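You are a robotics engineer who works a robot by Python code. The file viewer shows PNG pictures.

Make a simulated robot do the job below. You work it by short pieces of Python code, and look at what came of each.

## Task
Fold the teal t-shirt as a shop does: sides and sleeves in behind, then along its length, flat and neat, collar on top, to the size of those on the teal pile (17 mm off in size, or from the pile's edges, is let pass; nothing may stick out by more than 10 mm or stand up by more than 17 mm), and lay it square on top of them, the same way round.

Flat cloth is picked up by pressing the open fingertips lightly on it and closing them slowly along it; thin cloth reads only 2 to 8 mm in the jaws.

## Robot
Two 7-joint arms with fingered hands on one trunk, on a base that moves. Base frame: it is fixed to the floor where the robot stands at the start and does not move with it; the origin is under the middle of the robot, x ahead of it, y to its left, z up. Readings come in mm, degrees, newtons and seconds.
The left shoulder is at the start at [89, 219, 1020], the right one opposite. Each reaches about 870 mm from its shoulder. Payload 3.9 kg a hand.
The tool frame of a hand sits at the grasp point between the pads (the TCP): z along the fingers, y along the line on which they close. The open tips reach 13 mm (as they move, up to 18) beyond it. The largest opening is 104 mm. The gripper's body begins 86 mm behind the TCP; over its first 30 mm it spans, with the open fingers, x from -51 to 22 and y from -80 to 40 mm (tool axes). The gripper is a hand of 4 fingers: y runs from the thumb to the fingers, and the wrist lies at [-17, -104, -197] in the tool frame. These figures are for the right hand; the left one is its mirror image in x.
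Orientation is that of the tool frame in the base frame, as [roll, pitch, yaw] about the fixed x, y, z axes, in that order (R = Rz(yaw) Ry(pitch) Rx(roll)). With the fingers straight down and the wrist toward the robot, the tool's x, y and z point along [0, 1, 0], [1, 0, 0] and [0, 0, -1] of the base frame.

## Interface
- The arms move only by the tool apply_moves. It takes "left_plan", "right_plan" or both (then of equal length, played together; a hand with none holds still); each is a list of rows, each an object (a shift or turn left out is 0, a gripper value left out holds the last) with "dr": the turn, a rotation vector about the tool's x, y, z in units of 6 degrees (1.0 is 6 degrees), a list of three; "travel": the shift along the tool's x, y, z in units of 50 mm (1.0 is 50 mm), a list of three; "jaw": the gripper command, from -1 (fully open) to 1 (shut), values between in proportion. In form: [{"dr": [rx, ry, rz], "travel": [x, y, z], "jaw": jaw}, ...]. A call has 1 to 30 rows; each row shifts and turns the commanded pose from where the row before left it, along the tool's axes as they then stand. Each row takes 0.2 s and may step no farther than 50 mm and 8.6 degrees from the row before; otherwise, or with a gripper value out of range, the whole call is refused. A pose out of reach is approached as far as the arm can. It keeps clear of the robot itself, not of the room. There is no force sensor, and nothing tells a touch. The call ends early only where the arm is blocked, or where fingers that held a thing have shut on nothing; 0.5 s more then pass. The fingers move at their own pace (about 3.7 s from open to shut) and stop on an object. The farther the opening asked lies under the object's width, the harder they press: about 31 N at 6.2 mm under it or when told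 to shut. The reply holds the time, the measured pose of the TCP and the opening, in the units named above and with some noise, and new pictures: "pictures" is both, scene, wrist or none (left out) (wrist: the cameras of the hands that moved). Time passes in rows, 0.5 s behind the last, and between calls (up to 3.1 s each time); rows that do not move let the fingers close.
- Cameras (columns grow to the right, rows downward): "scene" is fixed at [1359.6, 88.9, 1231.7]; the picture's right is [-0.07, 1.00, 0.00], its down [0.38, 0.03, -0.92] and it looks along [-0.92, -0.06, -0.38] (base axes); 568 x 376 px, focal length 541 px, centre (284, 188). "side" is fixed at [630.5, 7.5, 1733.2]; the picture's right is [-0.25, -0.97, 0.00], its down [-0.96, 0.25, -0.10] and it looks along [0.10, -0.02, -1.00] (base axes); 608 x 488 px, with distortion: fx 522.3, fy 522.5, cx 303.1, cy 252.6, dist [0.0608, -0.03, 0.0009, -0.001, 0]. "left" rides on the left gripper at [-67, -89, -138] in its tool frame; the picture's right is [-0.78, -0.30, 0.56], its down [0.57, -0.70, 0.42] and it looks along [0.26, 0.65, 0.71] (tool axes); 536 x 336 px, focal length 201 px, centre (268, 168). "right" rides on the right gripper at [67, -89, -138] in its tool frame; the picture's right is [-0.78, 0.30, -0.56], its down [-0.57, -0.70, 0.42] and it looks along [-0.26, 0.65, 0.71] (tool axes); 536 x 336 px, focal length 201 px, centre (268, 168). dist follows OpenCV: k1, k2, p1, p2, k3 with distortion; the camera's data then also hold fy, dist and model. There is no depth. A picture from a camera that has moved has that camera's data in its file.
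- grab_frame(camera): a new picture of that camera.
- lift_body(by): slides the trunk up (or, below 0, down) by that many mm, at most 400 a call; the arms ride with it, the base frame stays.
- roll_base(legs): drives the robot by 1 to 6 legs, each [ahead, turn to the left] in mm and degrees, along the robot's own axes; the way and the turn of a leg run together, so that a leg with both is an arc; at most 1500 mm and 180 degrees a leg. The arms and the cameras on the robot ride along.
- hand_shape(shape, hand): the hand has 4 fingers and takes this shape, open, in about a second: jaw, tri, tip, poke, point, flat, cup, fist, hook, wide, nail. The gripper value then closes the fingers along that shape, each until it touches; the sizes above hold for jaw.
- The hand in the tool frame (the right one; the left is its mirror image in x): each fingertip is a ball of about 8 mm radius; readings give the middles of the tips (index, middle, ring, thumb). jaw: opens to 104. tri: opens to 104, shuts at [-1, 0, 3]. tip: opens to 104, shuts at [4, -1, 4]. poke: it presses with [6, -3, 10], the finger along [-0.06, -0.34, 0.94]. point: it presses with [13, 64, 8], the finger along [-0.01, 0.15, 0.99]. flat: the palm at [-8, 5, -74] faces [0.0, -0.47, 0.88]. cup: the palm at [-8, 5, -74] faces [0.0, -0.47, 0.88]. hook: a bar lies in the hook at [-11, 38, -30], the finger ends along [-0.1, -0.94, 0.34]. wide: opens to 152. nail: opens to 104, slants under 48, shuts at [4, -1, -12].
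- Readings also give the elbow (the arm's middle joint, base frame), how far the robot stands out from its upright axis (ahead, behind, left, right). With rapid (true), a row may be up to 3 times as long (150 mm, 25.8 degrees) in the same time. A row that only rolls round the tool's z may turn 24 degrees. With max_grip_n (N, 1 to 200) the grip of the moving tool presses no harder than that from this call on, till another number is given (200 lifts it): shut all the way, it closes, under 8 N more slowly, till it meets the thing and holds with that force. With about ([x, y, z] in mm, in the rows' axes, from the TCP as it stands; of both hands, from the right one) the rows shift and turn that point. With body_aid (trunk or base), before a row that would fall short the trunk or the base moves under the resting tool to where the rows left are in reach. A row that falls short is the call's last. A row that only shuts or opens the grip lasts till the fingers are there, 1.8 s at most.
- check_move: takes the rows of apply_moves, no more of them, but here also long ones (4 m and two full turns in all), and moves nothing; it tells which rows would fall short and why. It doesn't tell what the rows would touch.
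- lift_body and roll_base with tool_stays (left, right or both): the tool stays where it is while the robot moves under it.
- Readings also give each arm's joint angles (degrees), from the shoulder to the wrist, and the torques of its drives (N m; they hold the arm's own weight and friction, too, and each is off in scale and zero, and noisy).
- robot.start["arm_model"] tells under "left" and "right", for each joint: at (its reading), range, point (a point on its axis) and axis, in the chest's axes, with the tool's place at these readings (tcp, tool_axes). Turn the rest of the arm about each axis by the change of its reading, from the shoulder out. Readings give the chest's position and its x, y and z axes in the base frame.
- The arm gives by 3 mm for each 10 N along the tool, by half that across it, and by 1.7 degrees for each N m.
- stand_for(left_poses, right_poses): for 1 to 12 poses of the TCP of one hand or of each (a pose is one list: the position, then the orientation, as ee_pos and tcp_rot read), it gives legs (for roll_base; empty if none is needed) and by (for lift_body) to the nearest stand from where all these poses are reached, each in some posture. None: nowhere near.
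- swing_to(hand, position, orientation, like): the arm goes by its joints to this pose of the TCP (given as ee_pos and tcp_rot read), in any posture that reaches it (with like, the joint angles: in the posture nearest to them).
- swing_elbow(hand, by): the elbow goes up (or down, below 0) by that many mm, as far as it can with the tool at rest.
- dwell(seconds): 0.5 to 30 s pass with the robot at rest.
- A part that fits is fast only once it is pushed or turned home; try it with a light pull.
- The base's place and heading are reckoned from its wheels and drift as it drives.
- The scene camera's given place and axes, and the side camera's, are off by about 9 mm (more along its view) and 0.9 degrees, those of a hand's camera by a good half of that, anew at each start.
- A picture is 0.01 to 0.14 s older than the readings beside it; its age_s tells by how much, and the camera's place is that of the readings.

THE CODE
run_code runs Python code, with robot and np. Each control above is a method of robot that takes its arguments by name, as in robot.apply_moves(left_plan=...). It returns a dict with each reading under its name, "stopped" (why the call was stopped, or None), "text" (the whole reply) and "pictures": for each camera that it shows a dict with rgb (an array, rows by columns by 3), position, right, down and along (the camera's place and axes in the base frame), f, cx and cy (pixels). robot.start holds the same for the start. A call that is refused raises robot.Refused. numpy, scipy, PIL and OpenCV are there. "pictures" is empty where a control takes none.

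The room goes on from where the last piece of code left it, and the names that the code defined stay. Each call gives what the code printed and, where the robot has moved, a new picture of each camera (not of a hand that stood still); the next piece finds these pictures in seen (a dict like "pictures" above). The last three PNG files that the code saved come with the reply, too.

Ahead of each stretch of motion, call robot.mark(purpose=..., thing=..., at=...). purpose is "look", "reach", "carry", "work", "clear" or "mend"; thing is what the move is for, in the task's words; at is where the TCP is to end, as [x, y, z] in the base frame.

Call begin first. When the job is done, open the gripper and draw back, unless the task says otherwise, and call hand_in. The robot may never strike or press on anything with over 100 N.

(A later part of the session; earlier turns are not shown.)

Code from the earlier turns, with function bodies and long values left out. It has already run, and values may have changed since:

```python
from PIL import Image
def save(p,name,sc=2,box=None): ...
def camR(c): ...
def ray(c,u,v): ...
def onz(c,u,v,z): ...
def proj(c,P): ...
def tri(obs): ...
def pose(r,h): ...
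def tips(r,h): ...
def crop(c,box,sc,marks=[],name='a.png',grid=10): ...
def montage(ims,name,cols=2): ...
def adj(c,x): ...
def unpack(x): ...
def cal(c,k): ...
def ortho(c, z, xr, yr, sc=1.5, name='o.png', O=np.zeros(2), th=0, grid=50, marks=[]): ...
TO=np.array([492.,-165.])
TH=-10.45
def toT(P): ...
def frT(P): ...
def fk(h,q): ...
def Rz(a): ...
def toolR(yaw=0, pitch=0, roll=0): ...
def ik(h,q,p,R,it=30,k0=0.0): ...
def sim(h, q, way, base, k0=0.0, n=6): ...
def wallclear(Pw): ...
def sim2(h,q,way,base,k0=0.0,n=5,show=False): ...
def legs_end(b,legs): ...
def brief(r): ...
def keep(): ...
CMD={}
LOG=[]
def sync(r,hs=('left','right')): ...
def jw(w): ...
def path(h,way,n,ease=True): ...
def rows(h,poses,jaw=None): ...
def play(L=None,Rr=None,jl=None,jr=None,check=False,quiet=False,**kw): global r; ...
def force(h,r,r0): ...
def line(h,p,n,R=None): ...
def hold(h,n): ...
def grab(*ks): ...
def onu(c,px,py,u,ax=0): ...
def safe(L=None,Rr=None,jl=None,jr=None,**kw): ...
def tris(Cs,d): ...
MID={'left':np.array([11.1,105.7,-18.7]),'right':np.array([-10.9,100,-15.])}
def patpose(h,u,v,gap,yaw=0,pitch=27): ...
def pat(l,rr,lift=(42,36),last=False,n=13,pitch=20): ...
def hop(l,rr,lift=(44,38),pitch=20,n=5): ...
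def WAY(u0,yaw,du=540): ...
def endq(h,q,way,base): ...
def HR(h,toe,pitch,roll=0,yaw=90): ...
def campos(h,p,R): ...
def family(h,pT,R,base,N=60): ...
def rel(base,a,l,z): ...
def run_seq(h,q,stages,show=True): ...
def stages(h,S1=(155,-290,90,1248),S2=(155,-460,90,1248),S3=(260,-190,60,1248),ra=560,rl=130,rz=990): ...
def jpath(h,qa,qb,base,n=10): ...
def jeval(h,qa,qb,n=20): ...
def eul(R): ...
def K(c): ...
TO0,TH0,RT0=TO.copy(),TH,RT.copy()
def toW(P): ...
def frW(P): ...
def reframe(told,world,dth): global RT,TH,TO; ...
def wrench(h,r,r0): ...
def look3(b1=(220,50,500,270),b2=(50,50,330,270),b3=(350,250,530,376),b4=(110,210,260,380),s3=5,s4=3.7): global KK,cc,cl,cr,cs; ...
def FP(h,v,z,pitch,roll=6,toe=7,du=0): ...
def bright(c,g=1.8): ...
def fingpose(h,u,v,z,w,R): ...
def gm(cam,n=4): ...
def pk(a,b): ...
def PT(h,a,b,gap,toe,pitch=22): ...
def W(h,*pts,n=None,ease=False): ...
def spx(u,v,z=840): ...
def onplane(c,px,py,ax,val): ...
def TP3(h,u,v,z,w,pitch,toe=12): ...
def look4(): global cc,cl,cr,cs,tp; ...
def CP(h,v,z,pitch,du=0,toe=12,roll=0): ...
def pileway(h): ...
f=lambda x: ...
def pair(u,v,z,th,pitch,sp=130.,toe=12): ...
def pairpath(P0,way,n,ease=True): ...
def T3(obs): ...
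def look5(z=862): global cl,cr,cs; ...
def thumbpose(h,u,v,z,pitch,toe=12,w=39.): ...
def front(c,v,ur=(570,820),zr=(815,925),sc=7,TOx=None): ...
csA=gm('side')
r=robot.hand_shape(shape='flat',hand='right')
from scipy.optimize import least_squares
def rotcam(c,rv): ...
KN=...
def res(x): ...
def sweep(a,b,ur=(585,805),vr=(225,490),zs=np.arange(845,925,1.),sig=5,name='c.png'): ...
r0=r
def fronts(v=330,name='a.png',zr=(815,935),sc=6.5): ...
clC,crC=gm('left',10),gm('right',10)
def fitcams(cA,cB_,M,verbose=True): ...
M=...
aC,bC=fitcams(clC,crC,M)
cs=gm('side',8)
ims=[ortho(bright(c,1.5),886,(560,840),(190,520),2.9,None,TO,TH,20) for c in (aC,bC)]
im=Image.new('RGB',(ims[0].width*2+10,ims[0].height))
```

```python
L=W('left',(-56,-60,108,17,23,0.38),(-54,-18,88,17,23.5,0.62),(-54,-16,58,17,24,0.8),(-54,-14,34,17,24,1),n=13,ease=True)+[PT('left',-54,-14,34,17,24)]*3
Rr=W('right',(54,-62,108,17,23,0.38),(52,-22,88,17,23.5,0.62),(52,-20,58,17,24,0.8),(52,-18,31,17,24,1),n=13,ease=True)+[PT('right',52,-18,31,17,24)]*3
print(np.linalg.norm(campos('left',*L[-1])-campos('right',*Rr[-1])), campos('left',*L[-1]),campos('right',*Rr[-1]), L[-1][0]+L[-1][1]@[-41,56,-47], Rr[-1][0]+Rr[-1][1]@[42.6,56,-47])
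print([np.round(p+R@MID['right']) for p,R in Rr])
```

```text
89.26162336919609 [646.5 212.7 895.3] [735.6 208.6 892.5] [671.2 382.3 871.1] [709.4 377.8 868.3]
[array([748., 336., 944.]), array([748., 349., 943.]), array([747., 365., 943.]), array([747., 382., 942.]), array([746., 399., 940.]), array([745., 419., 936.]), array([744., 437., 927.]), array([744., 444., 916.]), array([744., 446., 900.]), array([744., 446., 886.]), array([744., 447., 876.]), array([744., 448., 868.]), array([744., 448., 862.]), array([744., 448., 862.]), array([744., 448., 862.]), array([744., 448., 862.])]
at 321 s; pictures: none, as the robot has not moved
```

```python
robot.mark(purpose='work',thing='teal t-shirt',at=[float(x) for x in frT(Rr[-1][0])])
ok=safe(L,Rr)
if ok is not None and not r['stopped']:
    print(toT(tips(r,'left')),toT(tips(r,'right'))); print(force('left',r,r0),force('right',r,r0))
    L=W('left',(-54,-14,66,17,24,0.25),(-56,-24,105,17,23,0.48),(-60,-95,165,17,22,1),n=10,ease=True)
    Rr=W('right',(52,-18,66,17,24,0.25),(54,-28,105,17,23,0.48),(58,-95,165,17,22,1),n=10,ease=True)
    robot.mark(purpose='clear',thing='teal t-shirt',at=[float(x) for x in frT(Rr[-1][0])])
    safe(L,Rr)
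    clD,crD=gm('left',10),gm('right',10); csD=gm('side',6)
    print(toT(clD['position']),toT(crD['position']))
    crop(bright(clD,1.5),(235,90,465,300),8,[],'a.png',10); crop(bright(crD,1.5),(70,85,320,300),7.5,[],'b.png',10)
    im=Image.new('RGB',(1620,1120)); im.paste(crop(bright(csD,1.4),(90,0,270,60),9,[],None,10),(0,0)); im.paste(ortho(bright(csD,1.4),870,(560,680),(180,520),4.7,None,TO0,TH0,20),(0,545)); im.save('c.png')
```

```text
t 324.4 stopped None
left T [622.9 363.5 815.5] rot [154.4, 0.4, 151.6] w 96.1 elbow [ 230.9  214.5 1062.9] q [46.3, 21.9, -83.5, 72.4, -12.8, -73.0, 111.9]
right T [758.3 360.2 818.3] rot [154.5, -0.3, -174.2] w 0.0 elbow [ 741.4  -68.9 1159. ] q [66.9, 33.4, -113.5, 53.1, 57.8, 25.8, 36.4]
base T [ 295.4 -189.4] 56.25 chest [741.2, -402.3, 1248.2]
left err [ 0.3 -0.2 10.1] ang [-1.6 -0.3 -0.2] w 96.1 tq [4.46, 0.01, 0.34, 1.86, 2.05, 1.12, -0.38]
right err [-1.3  0.6 15.7] ang [-1.5  0.4 -0.1] w 0.0 tq [4.87, 2.24, -2.12, -0.35, -1.18, -2.26, -0.44]
[[660.5 431.  880.2]
 [637.6 450.8 880. ]
 [608.1 448.7 879.3]
 [670.2 381.1 882.8]] [[719.4 428.  882.7]
 [743.1 447.9 883.2]
 [772.3 445.2 884.8]
 [709.5 376.9 884.8]]
[  4.4  -1.2 -18.8] [ 11.5   3.8 -24.5]
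t 327.9 stopped None
left T [615.2 281.  939.3] rot [157.9, -0.1, 151.3] w 96.1 elbow [ 219.7  234.6 1082. ] q [48.7, 26.7, -77.2, 102.4, -5.7, -96.4, 100.4]
right T [766.1 281.3 940.4] rot [158.0, 0.0, -174.3] w 0.0 elbow [ 808.8 -175.6 1268.2] q [77.2, 65.6, -107.4, 96.4, 55.9, 8.9, 31.5]
base T [ 295.4 -189.4] 56.25 chest [745.3, -397.8, 1247.9]
left err [-0.8  0.3 -0.3] ang [-0.1 -0.   0.3] w 96.1 tq [13.6, 0.99, 7.18, 4.16, -1.37, -0.06, 0.03]
right err [-0.   0.6  0.6] ang [-0.   0.1 -0.1] w 0.0 tq [14.07, 4.81, 7.0, -1.62, -0.67, 0.92, 0.18]
[ 636.4  126.  1031.4] [ 737.   138.5 1028.4]
at 328 s; pictures: scene, right, left, side, a.png, b.png, c.png
```

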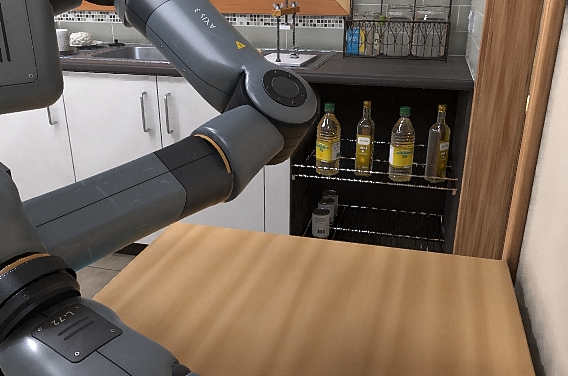

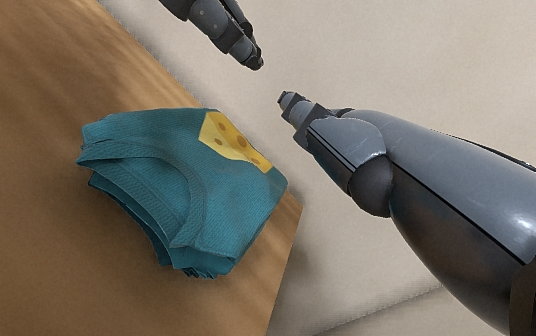

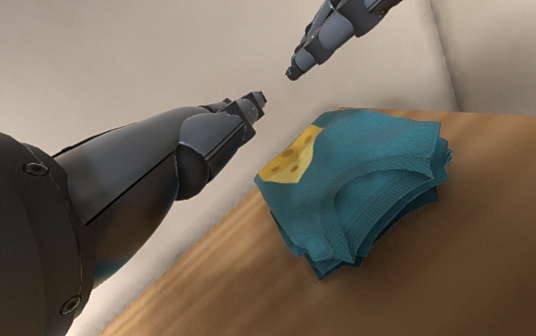

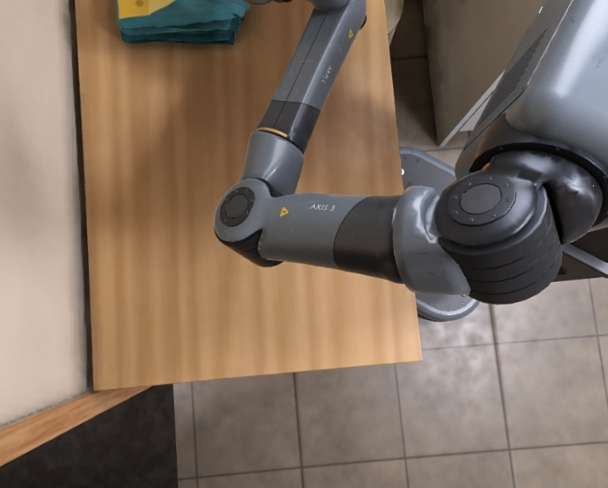

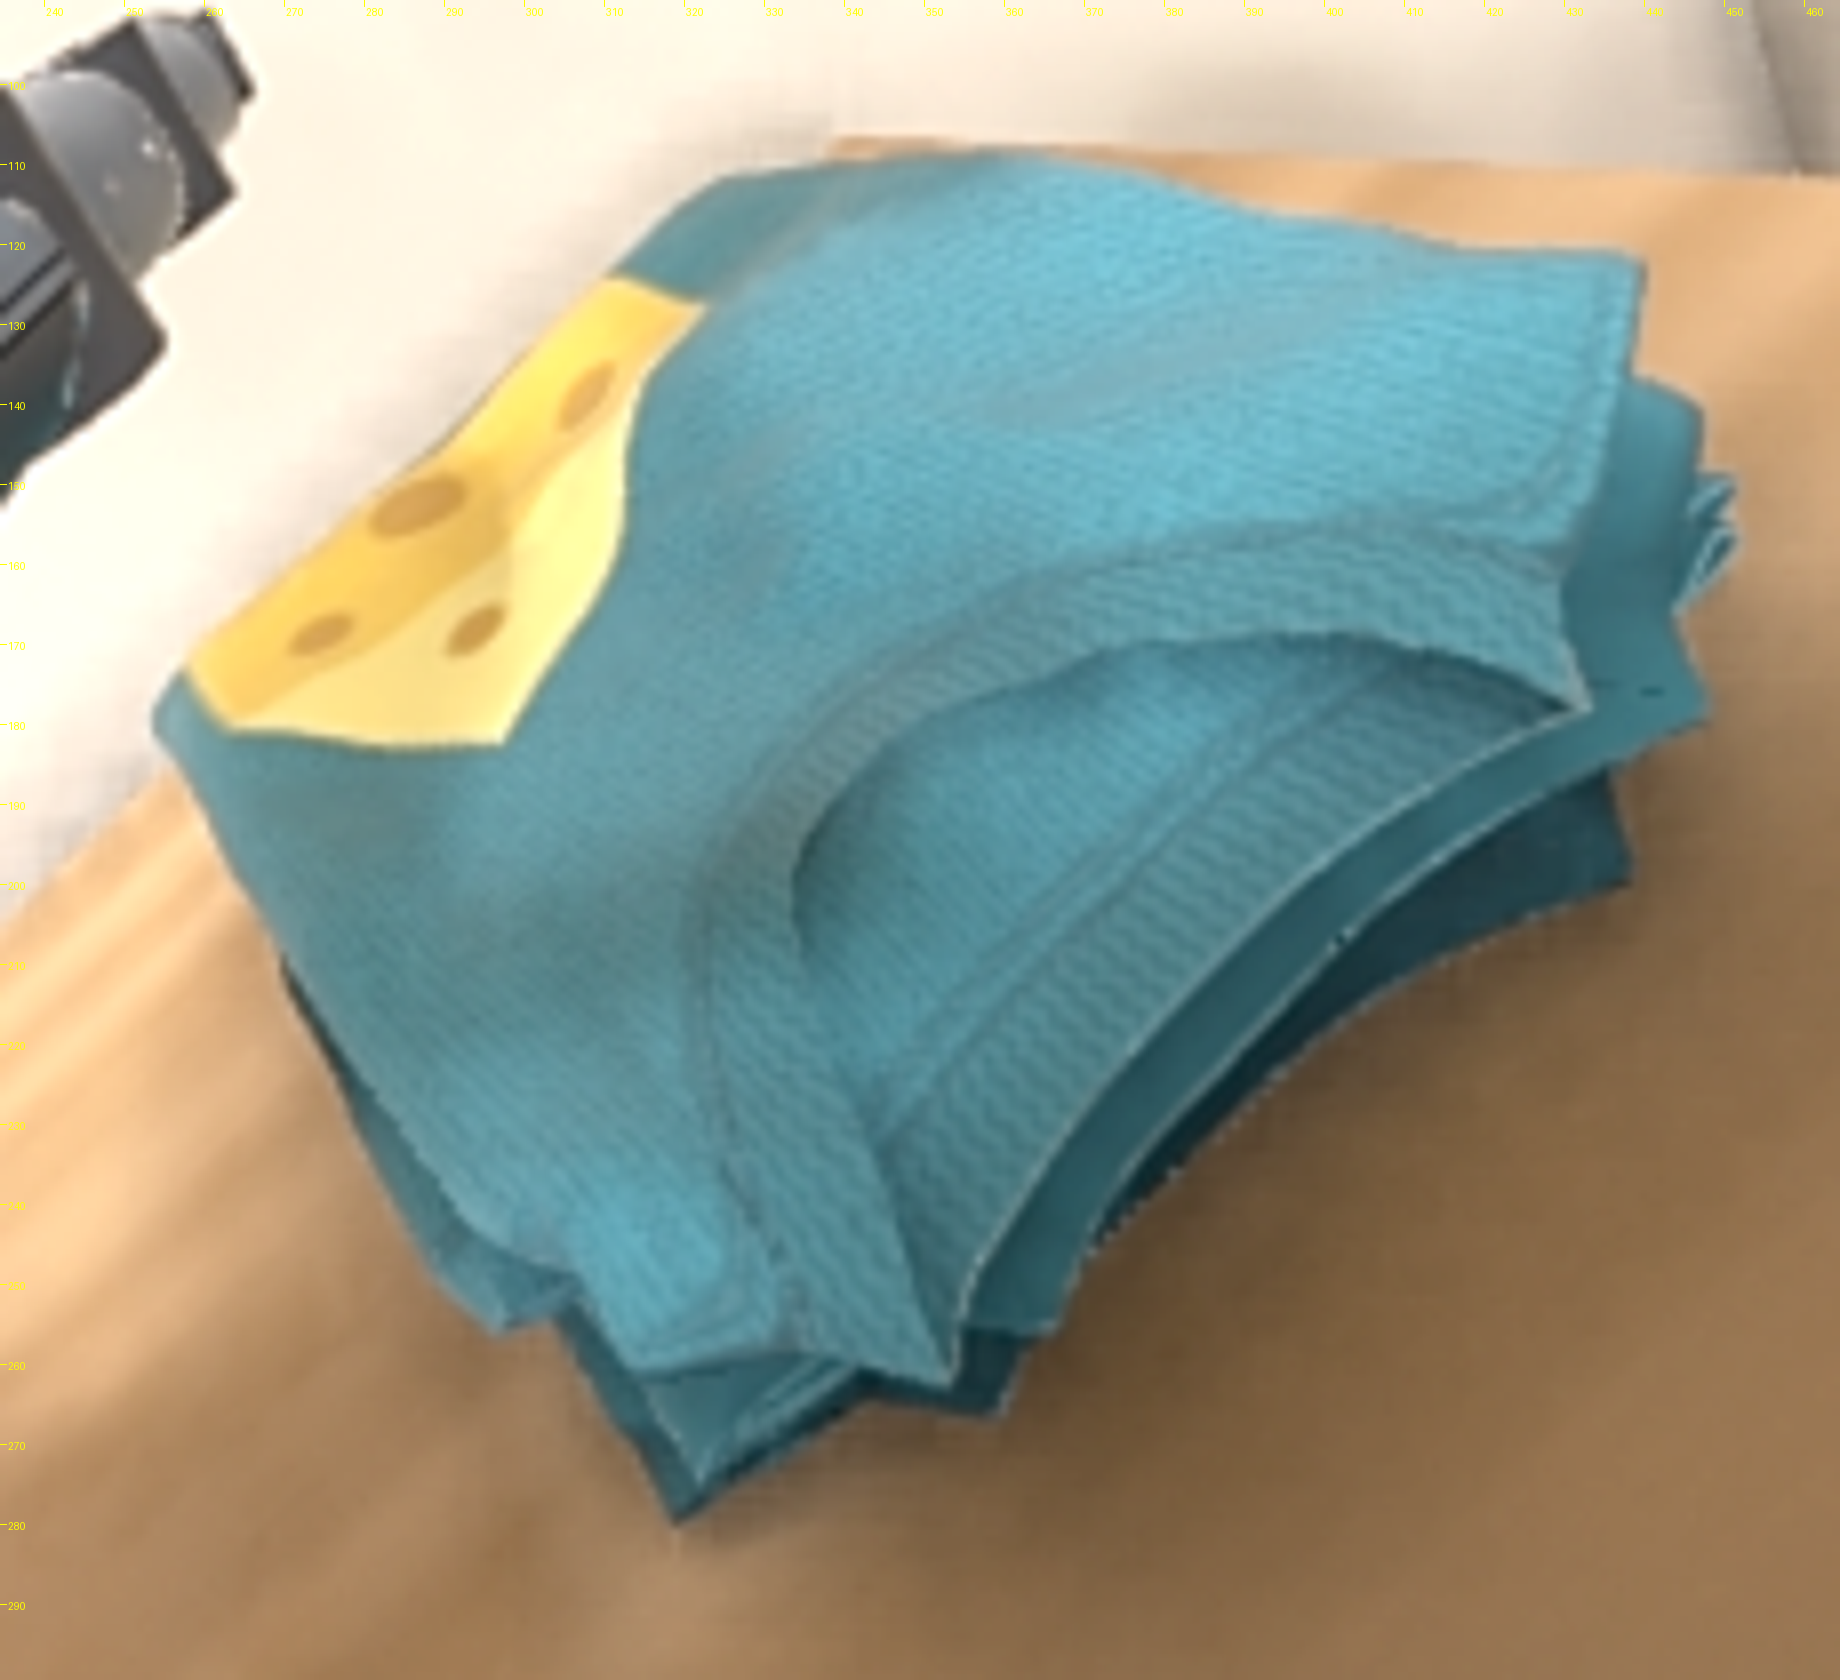

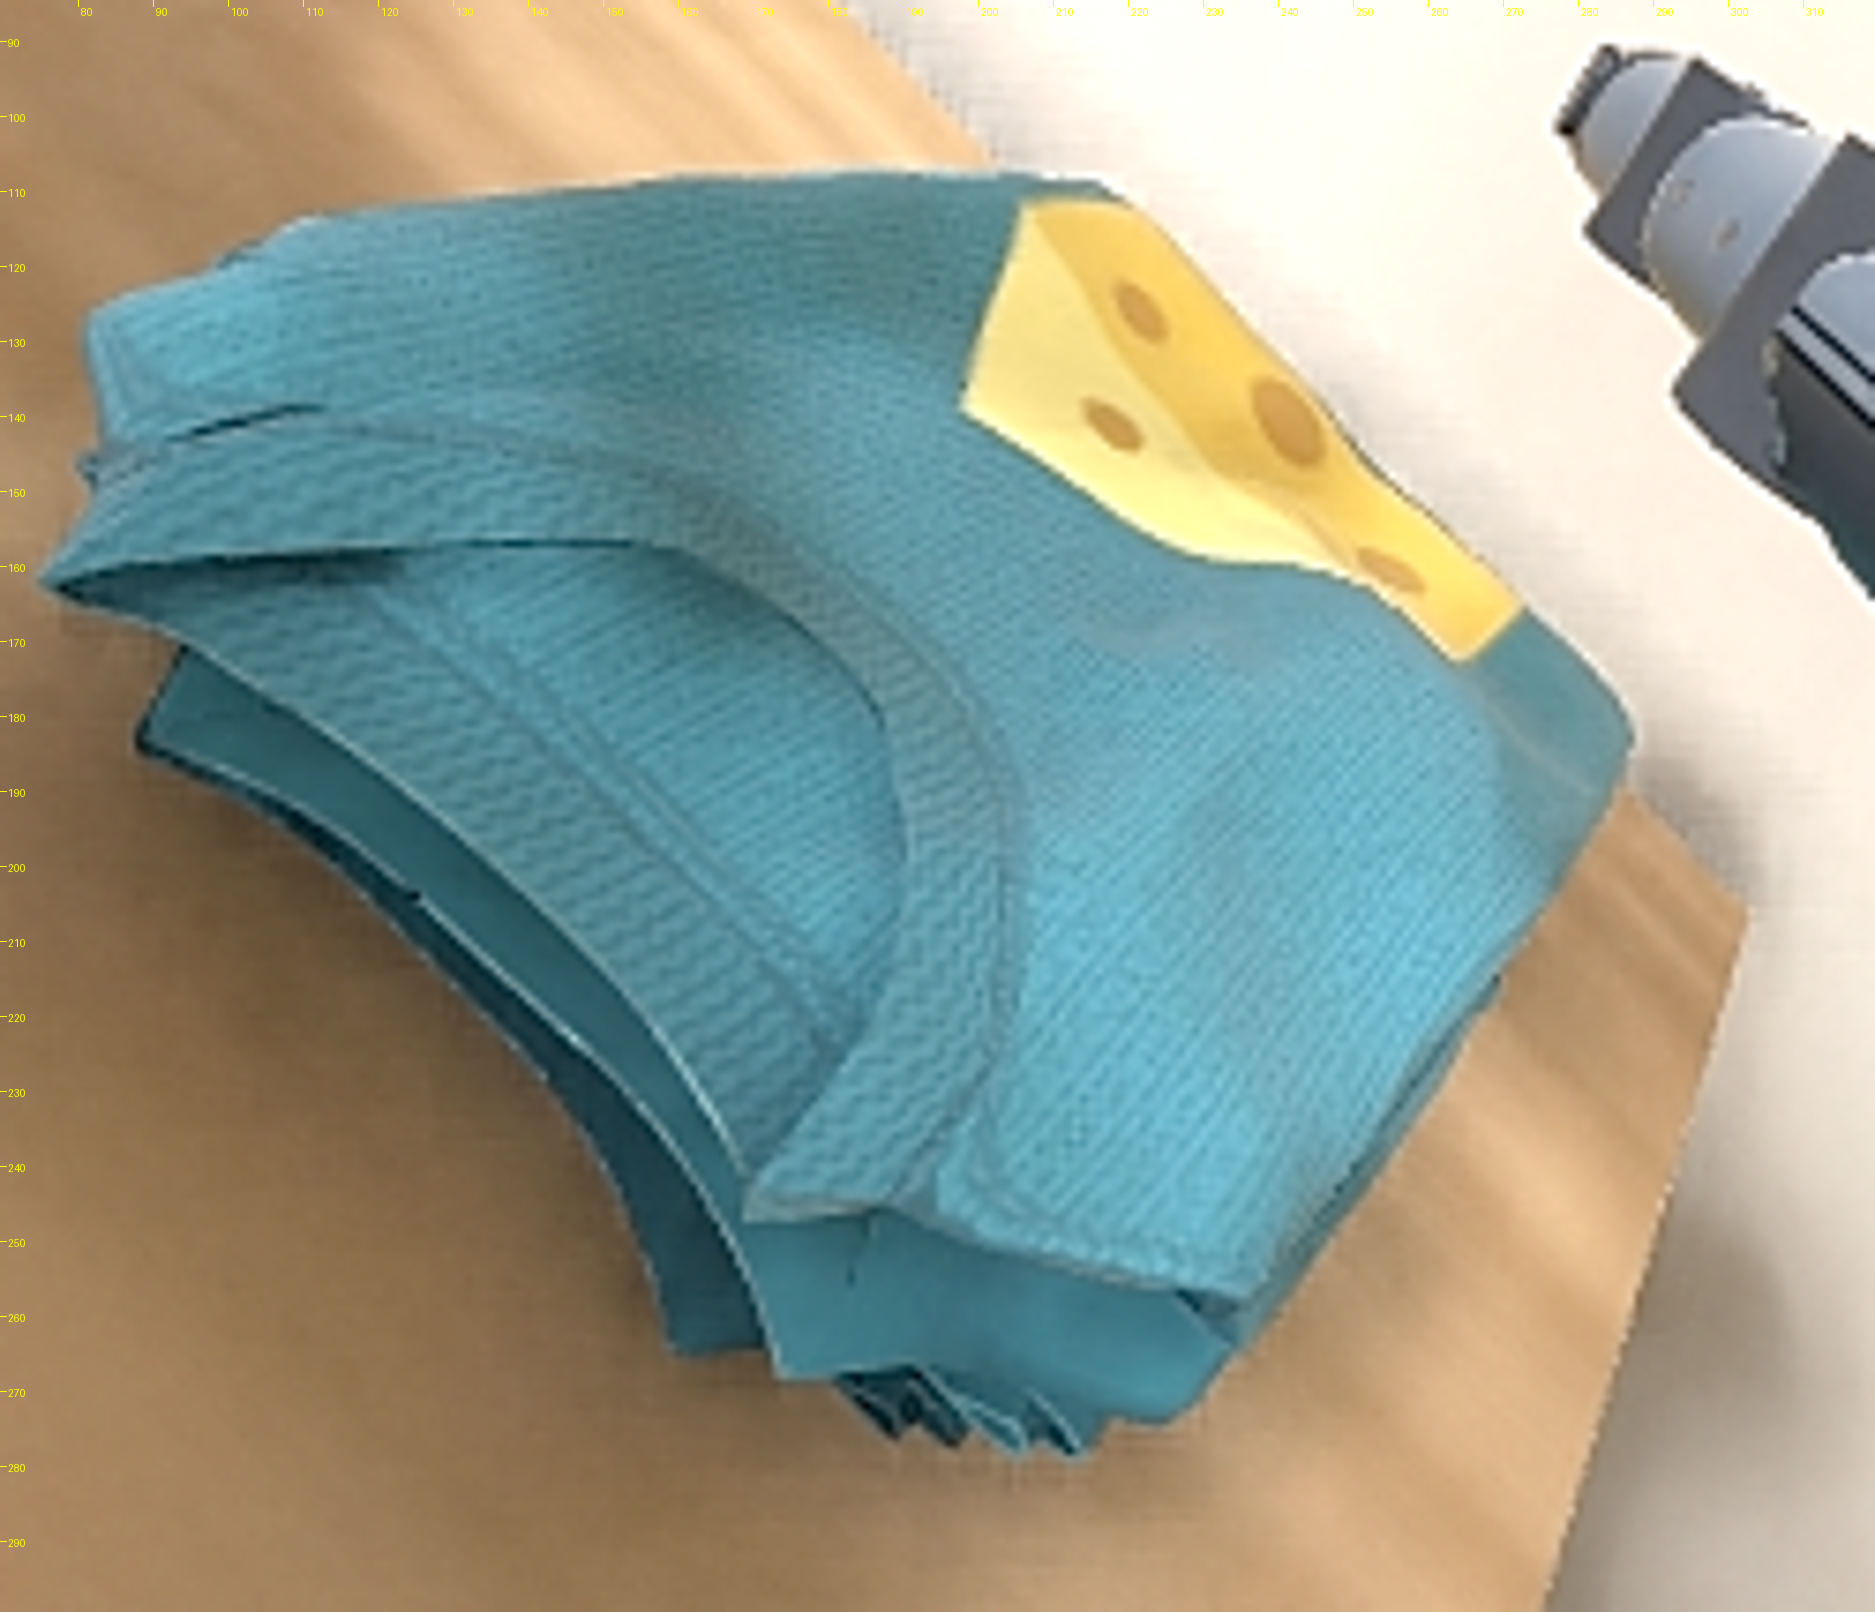

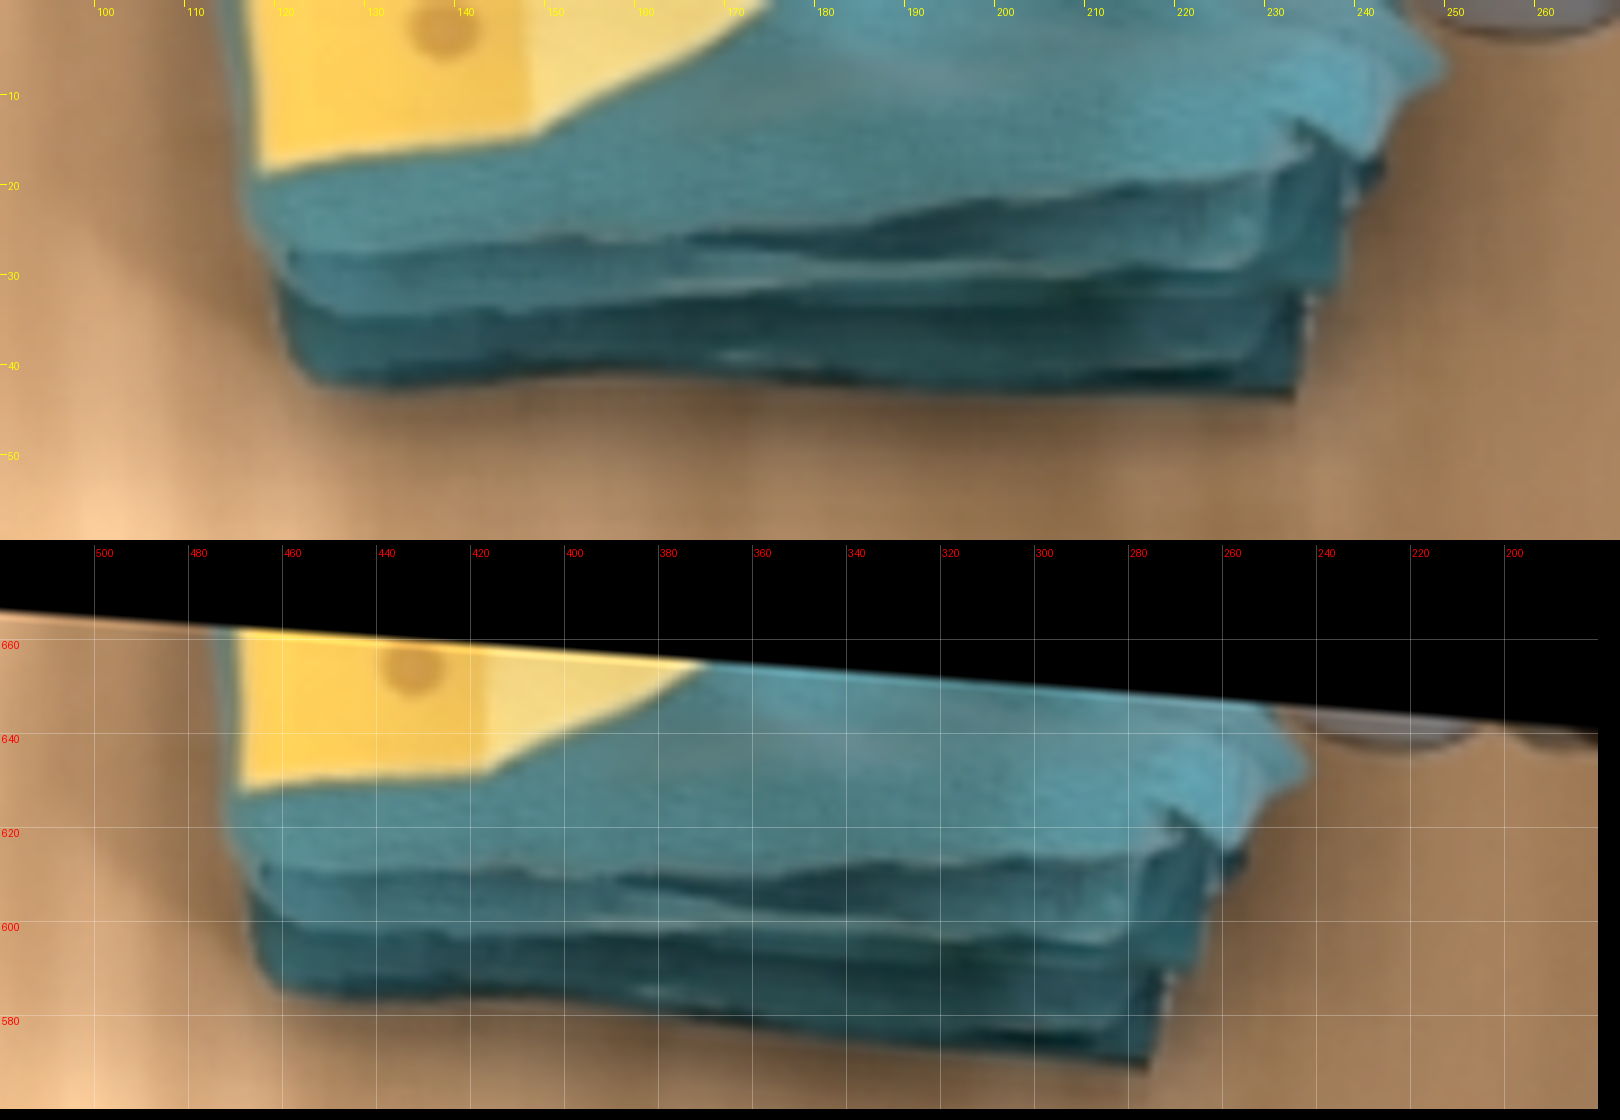

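```python
M=[('hole a',(274.6,168.7),(221.8,126.2)),('hole b',(286.8,153),(241.3,140.7)),('hole c',(307.8,139),(255,160.5)),('hole d',(293.8,168.2),(218,140.8)),('tip',(297.3,182.3),(197.5,139.2)),('cor',(323.3,127.3),(264.3,172.6)),
('neck L',(353.2,262.7),(74.5,162)),('neck R',(433.3,178),(168.6,247)),('pile neck L',(366.2,255.6),(89,184)),('pile neck R',(448.2,179),(173.3,268.2)),('low neck R',(438.3,199.5),(159.3,265)),('sh L',(314,261),(80.7,126.5)),('sh R',(440,122),(236,257.5)),('table corner',(338.5,106.5),(302.5,205.5)),('pile hem L',(322.5,274.8),(79.8,146))]
aD,bD=fitcams(clD,crD,M)
hm2=sweep(aD,bD,zs=np.arange(868,915,1.),sig=6)
ims=[ortho(bright(c,1.5),887,(560,840),(190,520),2.9,None,TO,TH,20) for c in (aD,bD)]
im=Image.new('RGB',(ims[0].width*2+10,ims[0].height)); im.paste(ims[0],(0,0)); im.paste(ims[1],(ims[0].width+10,0)); im.save('b.png')
```

```text
[ 0.7 -0.4  0.  -0.3 -1.1  1. ]
hole a [642.1 430.6 884.7] (array([642.4, 421.9, 889.7]), [array([0.6, 0.5]), array([ 0.6, -0.6])])
hole b [677.4 450.3 881.1] (array([676.6, 441. , 886.9]), [array([0.3, 0.3]), array([ 0.3, -0.4])])
hole c [718.6 435.7 879.6] (array([716.8, 427.9, 885.5]), [array([0.2, 0.2]), array([ 0.2, -0.2])])
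hole d [662.9 391.1 882.6] (array([662.9, 385.7, 886.6]), [array([0.3, 0.3]), array([ 0.3, -0.3])])
tip [650.5 357.2 882.4] (array([650.8, 353.6, 885.3]), [array([0.3, 0.3]), array([ 0.4, -0.3])])
cor [743.  411.4 887.8] (array([740.8, 405.1, 893.3]), [array([-0., -0.]), array([-0.,  0.])])
neck L [632.5 232.5 872.8] (array([633.2, 233.2, 871.3]), [array([-0.4, -0.3]), array([-0.5,  0.3])])
neck R [727.5 235.8 873.8] (array([728.6, 237. , 874. ]), [array([-0.5, -0.3]), array([-0.4,  0.4])])
pile neck L [644.6 239.1 856.1] (array([645.6, 239.9, 854.8]), [array([0.4, 0.4]), array([ 0.5, -0.3])])
pile neck R [741.8 238.2 855.2] (array([743.3, 239.8, 855.3]), [array([-0.1, -0.1]), array([-0.1,  0.1])])
low neck R [731.2 245.2 832.2] (array([733. , 247.1, 831.8]), [array([0.1, 0. ]), array([ 0., -0.])])
sh L [608.8 249.9 883.4] (array([609.4, 249.9, 882.5]), [array([0.1, 0.1]), array([ 0.1, -0.1])])
sh R [773.1 257.7 890.3] (array([773.5, 258.5, 892.1]), [array([-1.4, -0.7]), array([-1. ,  1.2])])
table corner [873.9 591.4 807.2] (array([862.9, 570.3, 822.8]), [array([0.3, 0.3]), array([ 0.3, -0.3])])
pile hem L [601.9 260.1 850. ] (array([602.4, 260.7, 848.2]), [array([-0.2, -0.2]), array([-0.3,  0.2])])
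at 328 s; pictures: c.png, b.png
```

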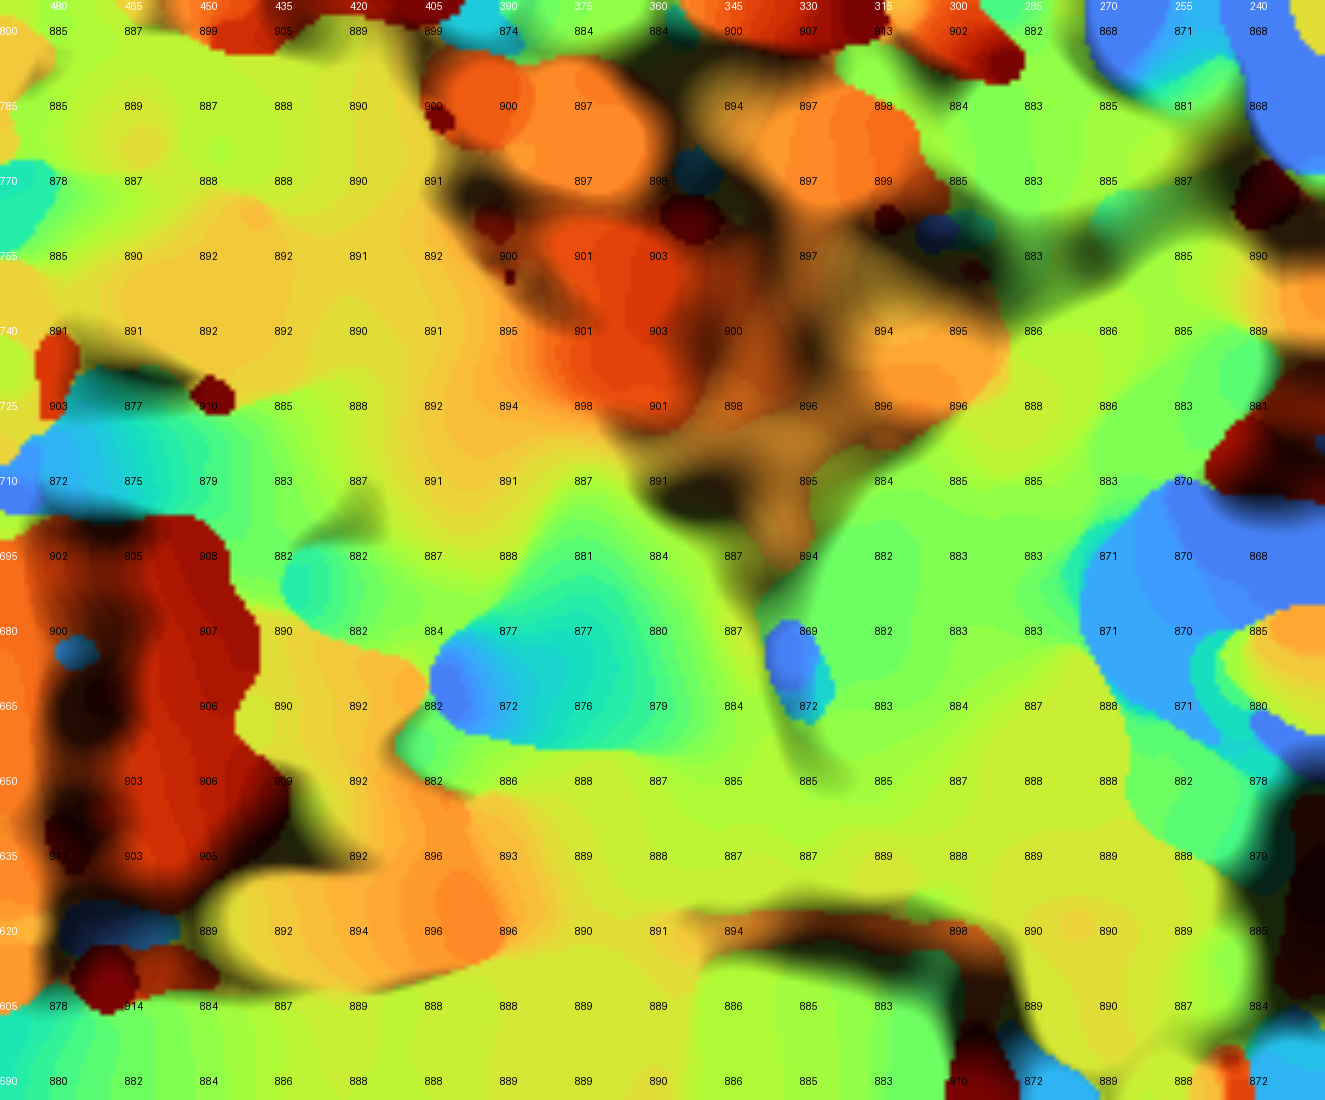

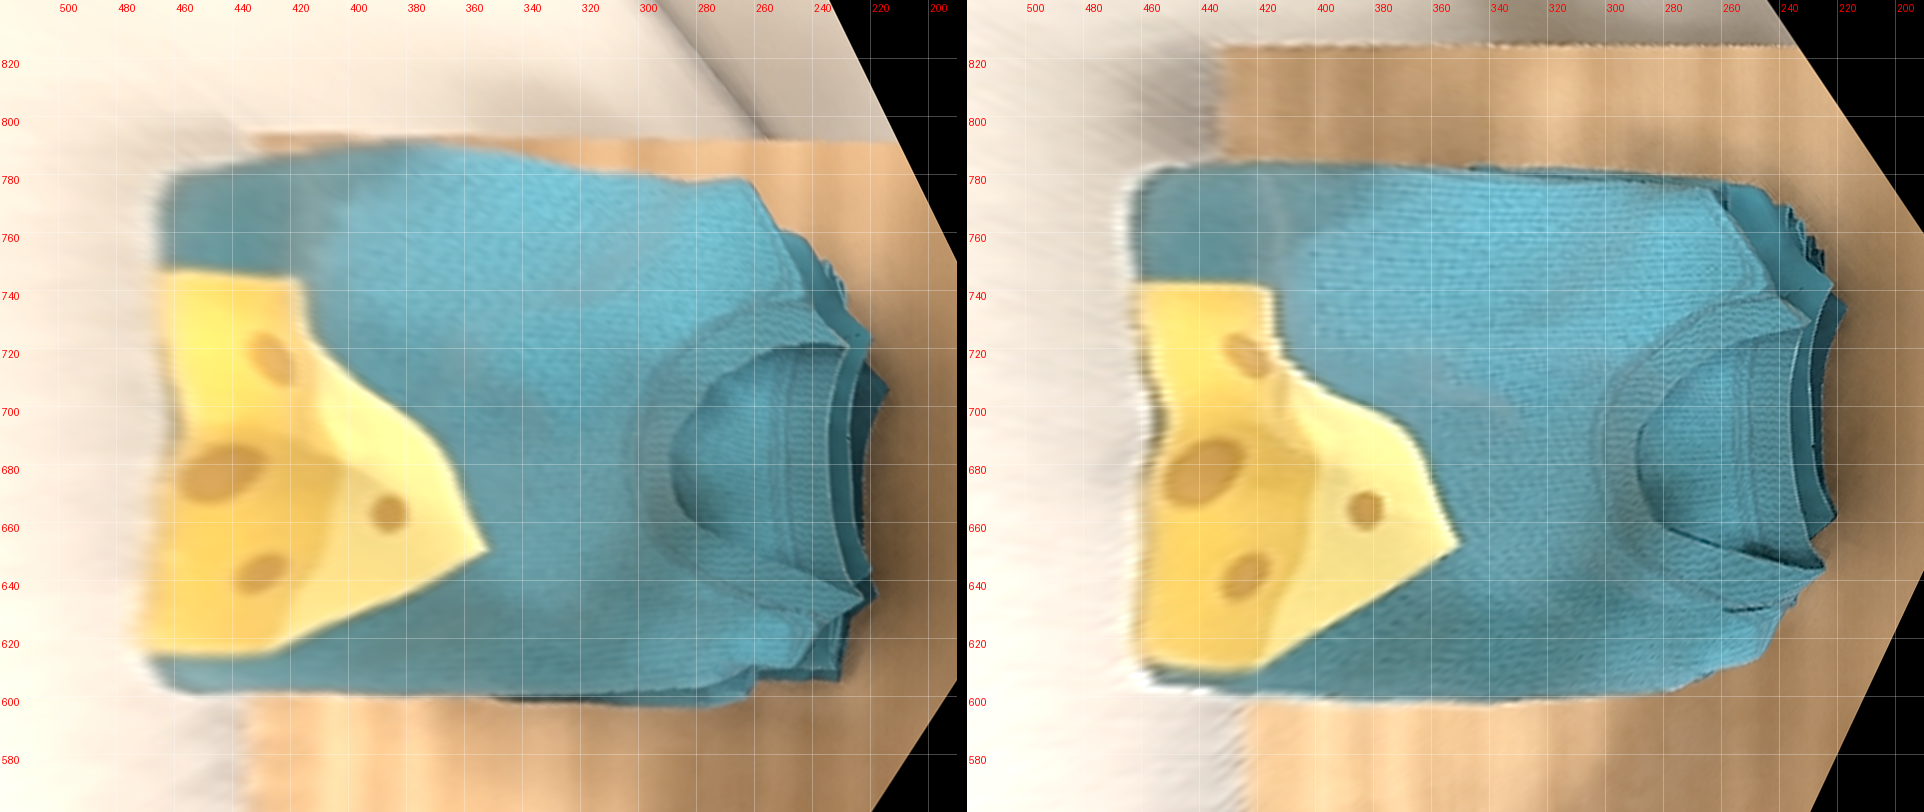

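```python
r0=r
Rr=W('right',(50,-82,100,17,21,0.5),(49,-80,64,17,20.5,0.76),(49,-79,35,17,20.5,1),n=10,ease=True)
print([np.round(p+R@MID['right']) for p,R in Rr][-4:], min(np.linalg.norm(campos('left',*CMD['left'])-campos('right',*x)) for x in Rr))
robot.mark(purpose='work',thing='teal t-shirt',at=[float(x) for x in frT(Rr[-1][0])])
ok=safe(None,Rr)
print(toT(tips(r,'right'))); print(force('right',r,r0))
cl=gm('left',6); crop(bright(cl,1.5),(235,60,475,300),7,[],'a.png',10)
```

```text
[array([741., 386., 897.]), array([741., 386., 884.]), array([741., 387., 873.]), array([741., 387., 867.])] 98.78203201162658
t 330.4 stopped None
left T [615.3 279.4 939.9] rot [157.8, -0.1, 151.3] w 96.1 elbow [ 221.1  233.8 1082. ] q [48.7, 26.6, -77.3, 102.2, -5.7, -96.3, 100.4]
right T [757.6 297.2 821.2] rot [157.2, 0.3, -174.1] w 0.0 elbow [ 785.1 -138.6 1174.1] q [61.5, 49.7, -101.2, 76.5, 55.5, 14.3, 24.1]
base T [ 295.4 -189.5] 56.150000000000006 chest [743.7, -399.5, 1248.0]
right err [0.1 1.9 9. ] ang [-2.3 -0.1 -0.4] w 0.0 tq [8.51, 3.78, 1.54, -1.44, -0.55, -1.43, 0.09]
[[717.3 368.5 883.4]
 [740.5 387.9 886. ]
 [770.5 385.2 883.8]
 [707.9 317.3 886.5]]
[  0.9   0.1 -12. ]
at 331 s; pictures: scene, right, side, a.png
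```

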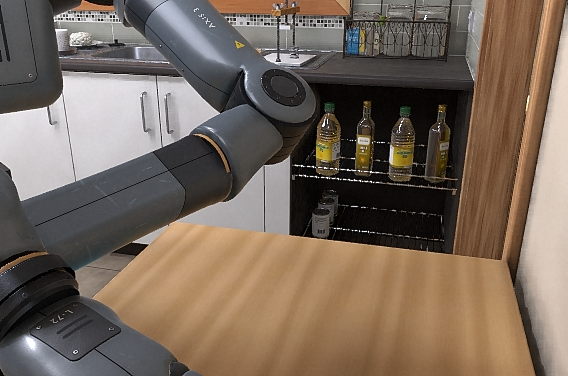

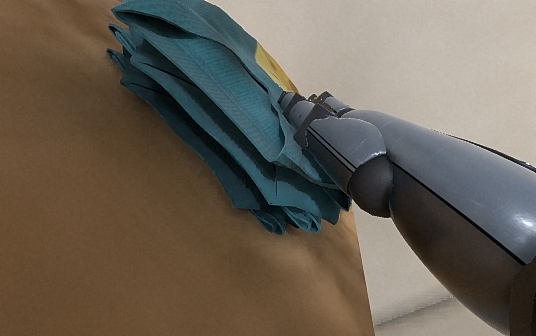

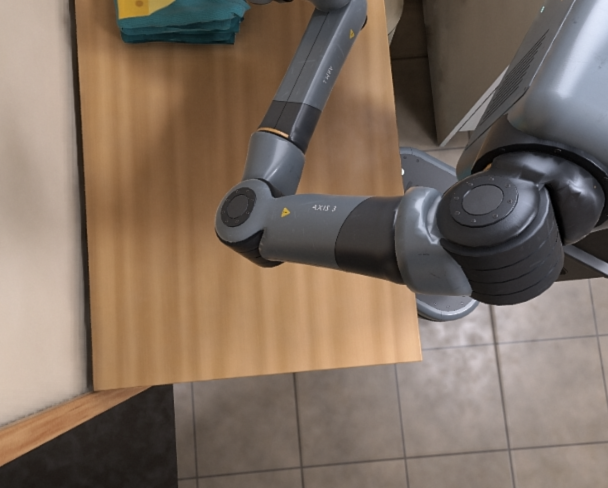

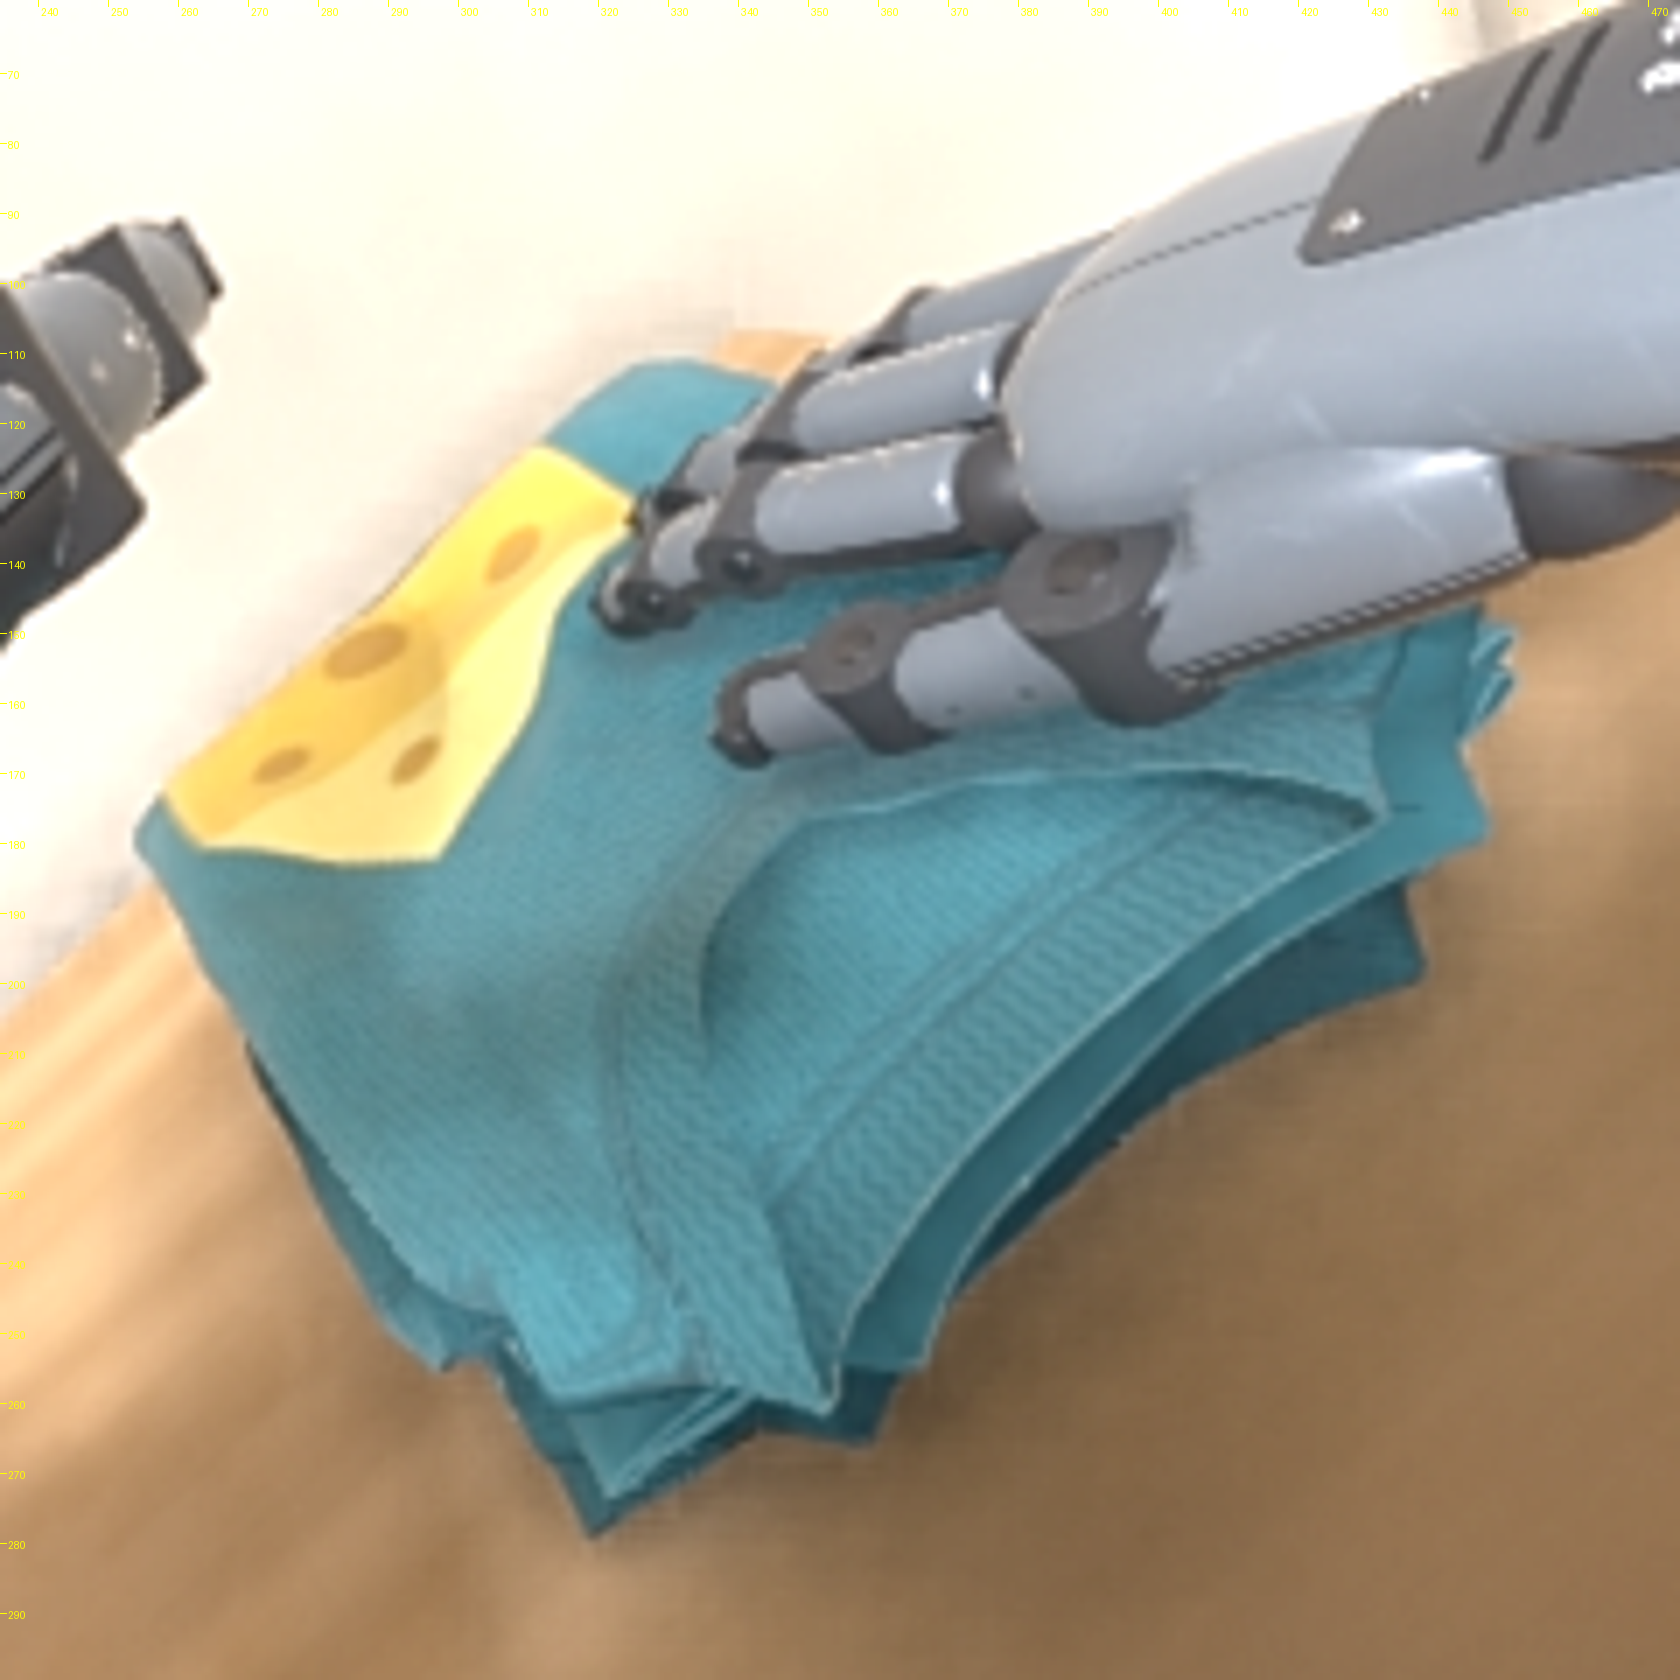

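```python
Rr=W('right',(49,-78.5,26,17,21,1),n=3)
safe(None,Rr); print(toT(tips(r,'right'))); print(force('right',r,r0))
r=robot.dwell(seconds=6); LOG.append(r)
Rr=W('right',(49,-79,64,17,21,0.3),(52,-82,105,17,21.5,0.58),(58,-95,165,17,22,1),n=9,ease=True)
robot.mark(purpose='clear',thing='teal t-shirt',at=[float(x) for x in frT(Rr[-1][0])])
safe(None,Rr)
clE,crE=gm('left',10),gm('right',10); csE=gm('side',6)
print(toT(clE['position']),toT(crE['position']))
crop(bright(clE,1.5),(235,90,465,300),8,[],'a.png',10); crop(bright(crE,1.5),(70,85,320,300),7.5,[],'b.png',10)
```

```text
t 331.9 stopped None
left T [613.8 278.6 940.8] rot [157.7, -0.1, 151.3] w 96.1 elbow [ 221.1  233.8 1082. ] q [48.7, 26.6, -77.3, 102.2, -5.7, -96.3, 100.4]
right T [757.9 300.4 819.1] rot [155.0, 0.6, -174.0] w 96.1 elbow [ 781.8 -138.3 1165. ] q [60.0, 48.5, -100.3, 74.2, 55.5, 16.9, 23.0]
base T [ 295.4 -189.4] 56.150000000000006 chest [742.3, -400.6, 1247.8]
right err [ 0.5  4.2 16.8] ang [-4.  -0.4 -0.6] w 96.1 tq [1.94, 3.87, -3.57, -2.0, -0.49, -3.84, 0.03]
[[718.2 367.1 882.4]
 [741.1 387.  883.3]
 [771.  386.3 882. ]
 [709.4 317.5 885. ]]
[  1.   -1.3 -23.4]
t 341.3 stopped None
left T [615.8 281.1 939.6] rot [157.9, -0.1, 151.3] w 96.1 elbow [ 220.7  234.7 1081. ] q [48.8, 26.6, -77.1, 102.5, -5.5, -96.5, 100.2]
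right T [765.4 280.8 939.8] rot [157.9, 0.2, -174.1] w 96.1 elbow [ 808.7 -175.5 1267. ] q [77.5, 65.7, -107.6, 96.8, 56.9, 9.0, 30.3]
base T [ 295.4 -189.4] 56.150000000000006 chest [745.5, -397.9, 1246.1]
right err [-0.8  0.1  0. ] ang [-0.1 -0.1 -0.4] w 96.1 tq [14.3, 4.95, 6.72, -1.74, -0.75, 1.01, 0.23]
[ 636.8  126.  1031.5] [ 736.2  137.7 1027.1]
at 341 s; pictures: scene, right, side, a.png, b.png
```

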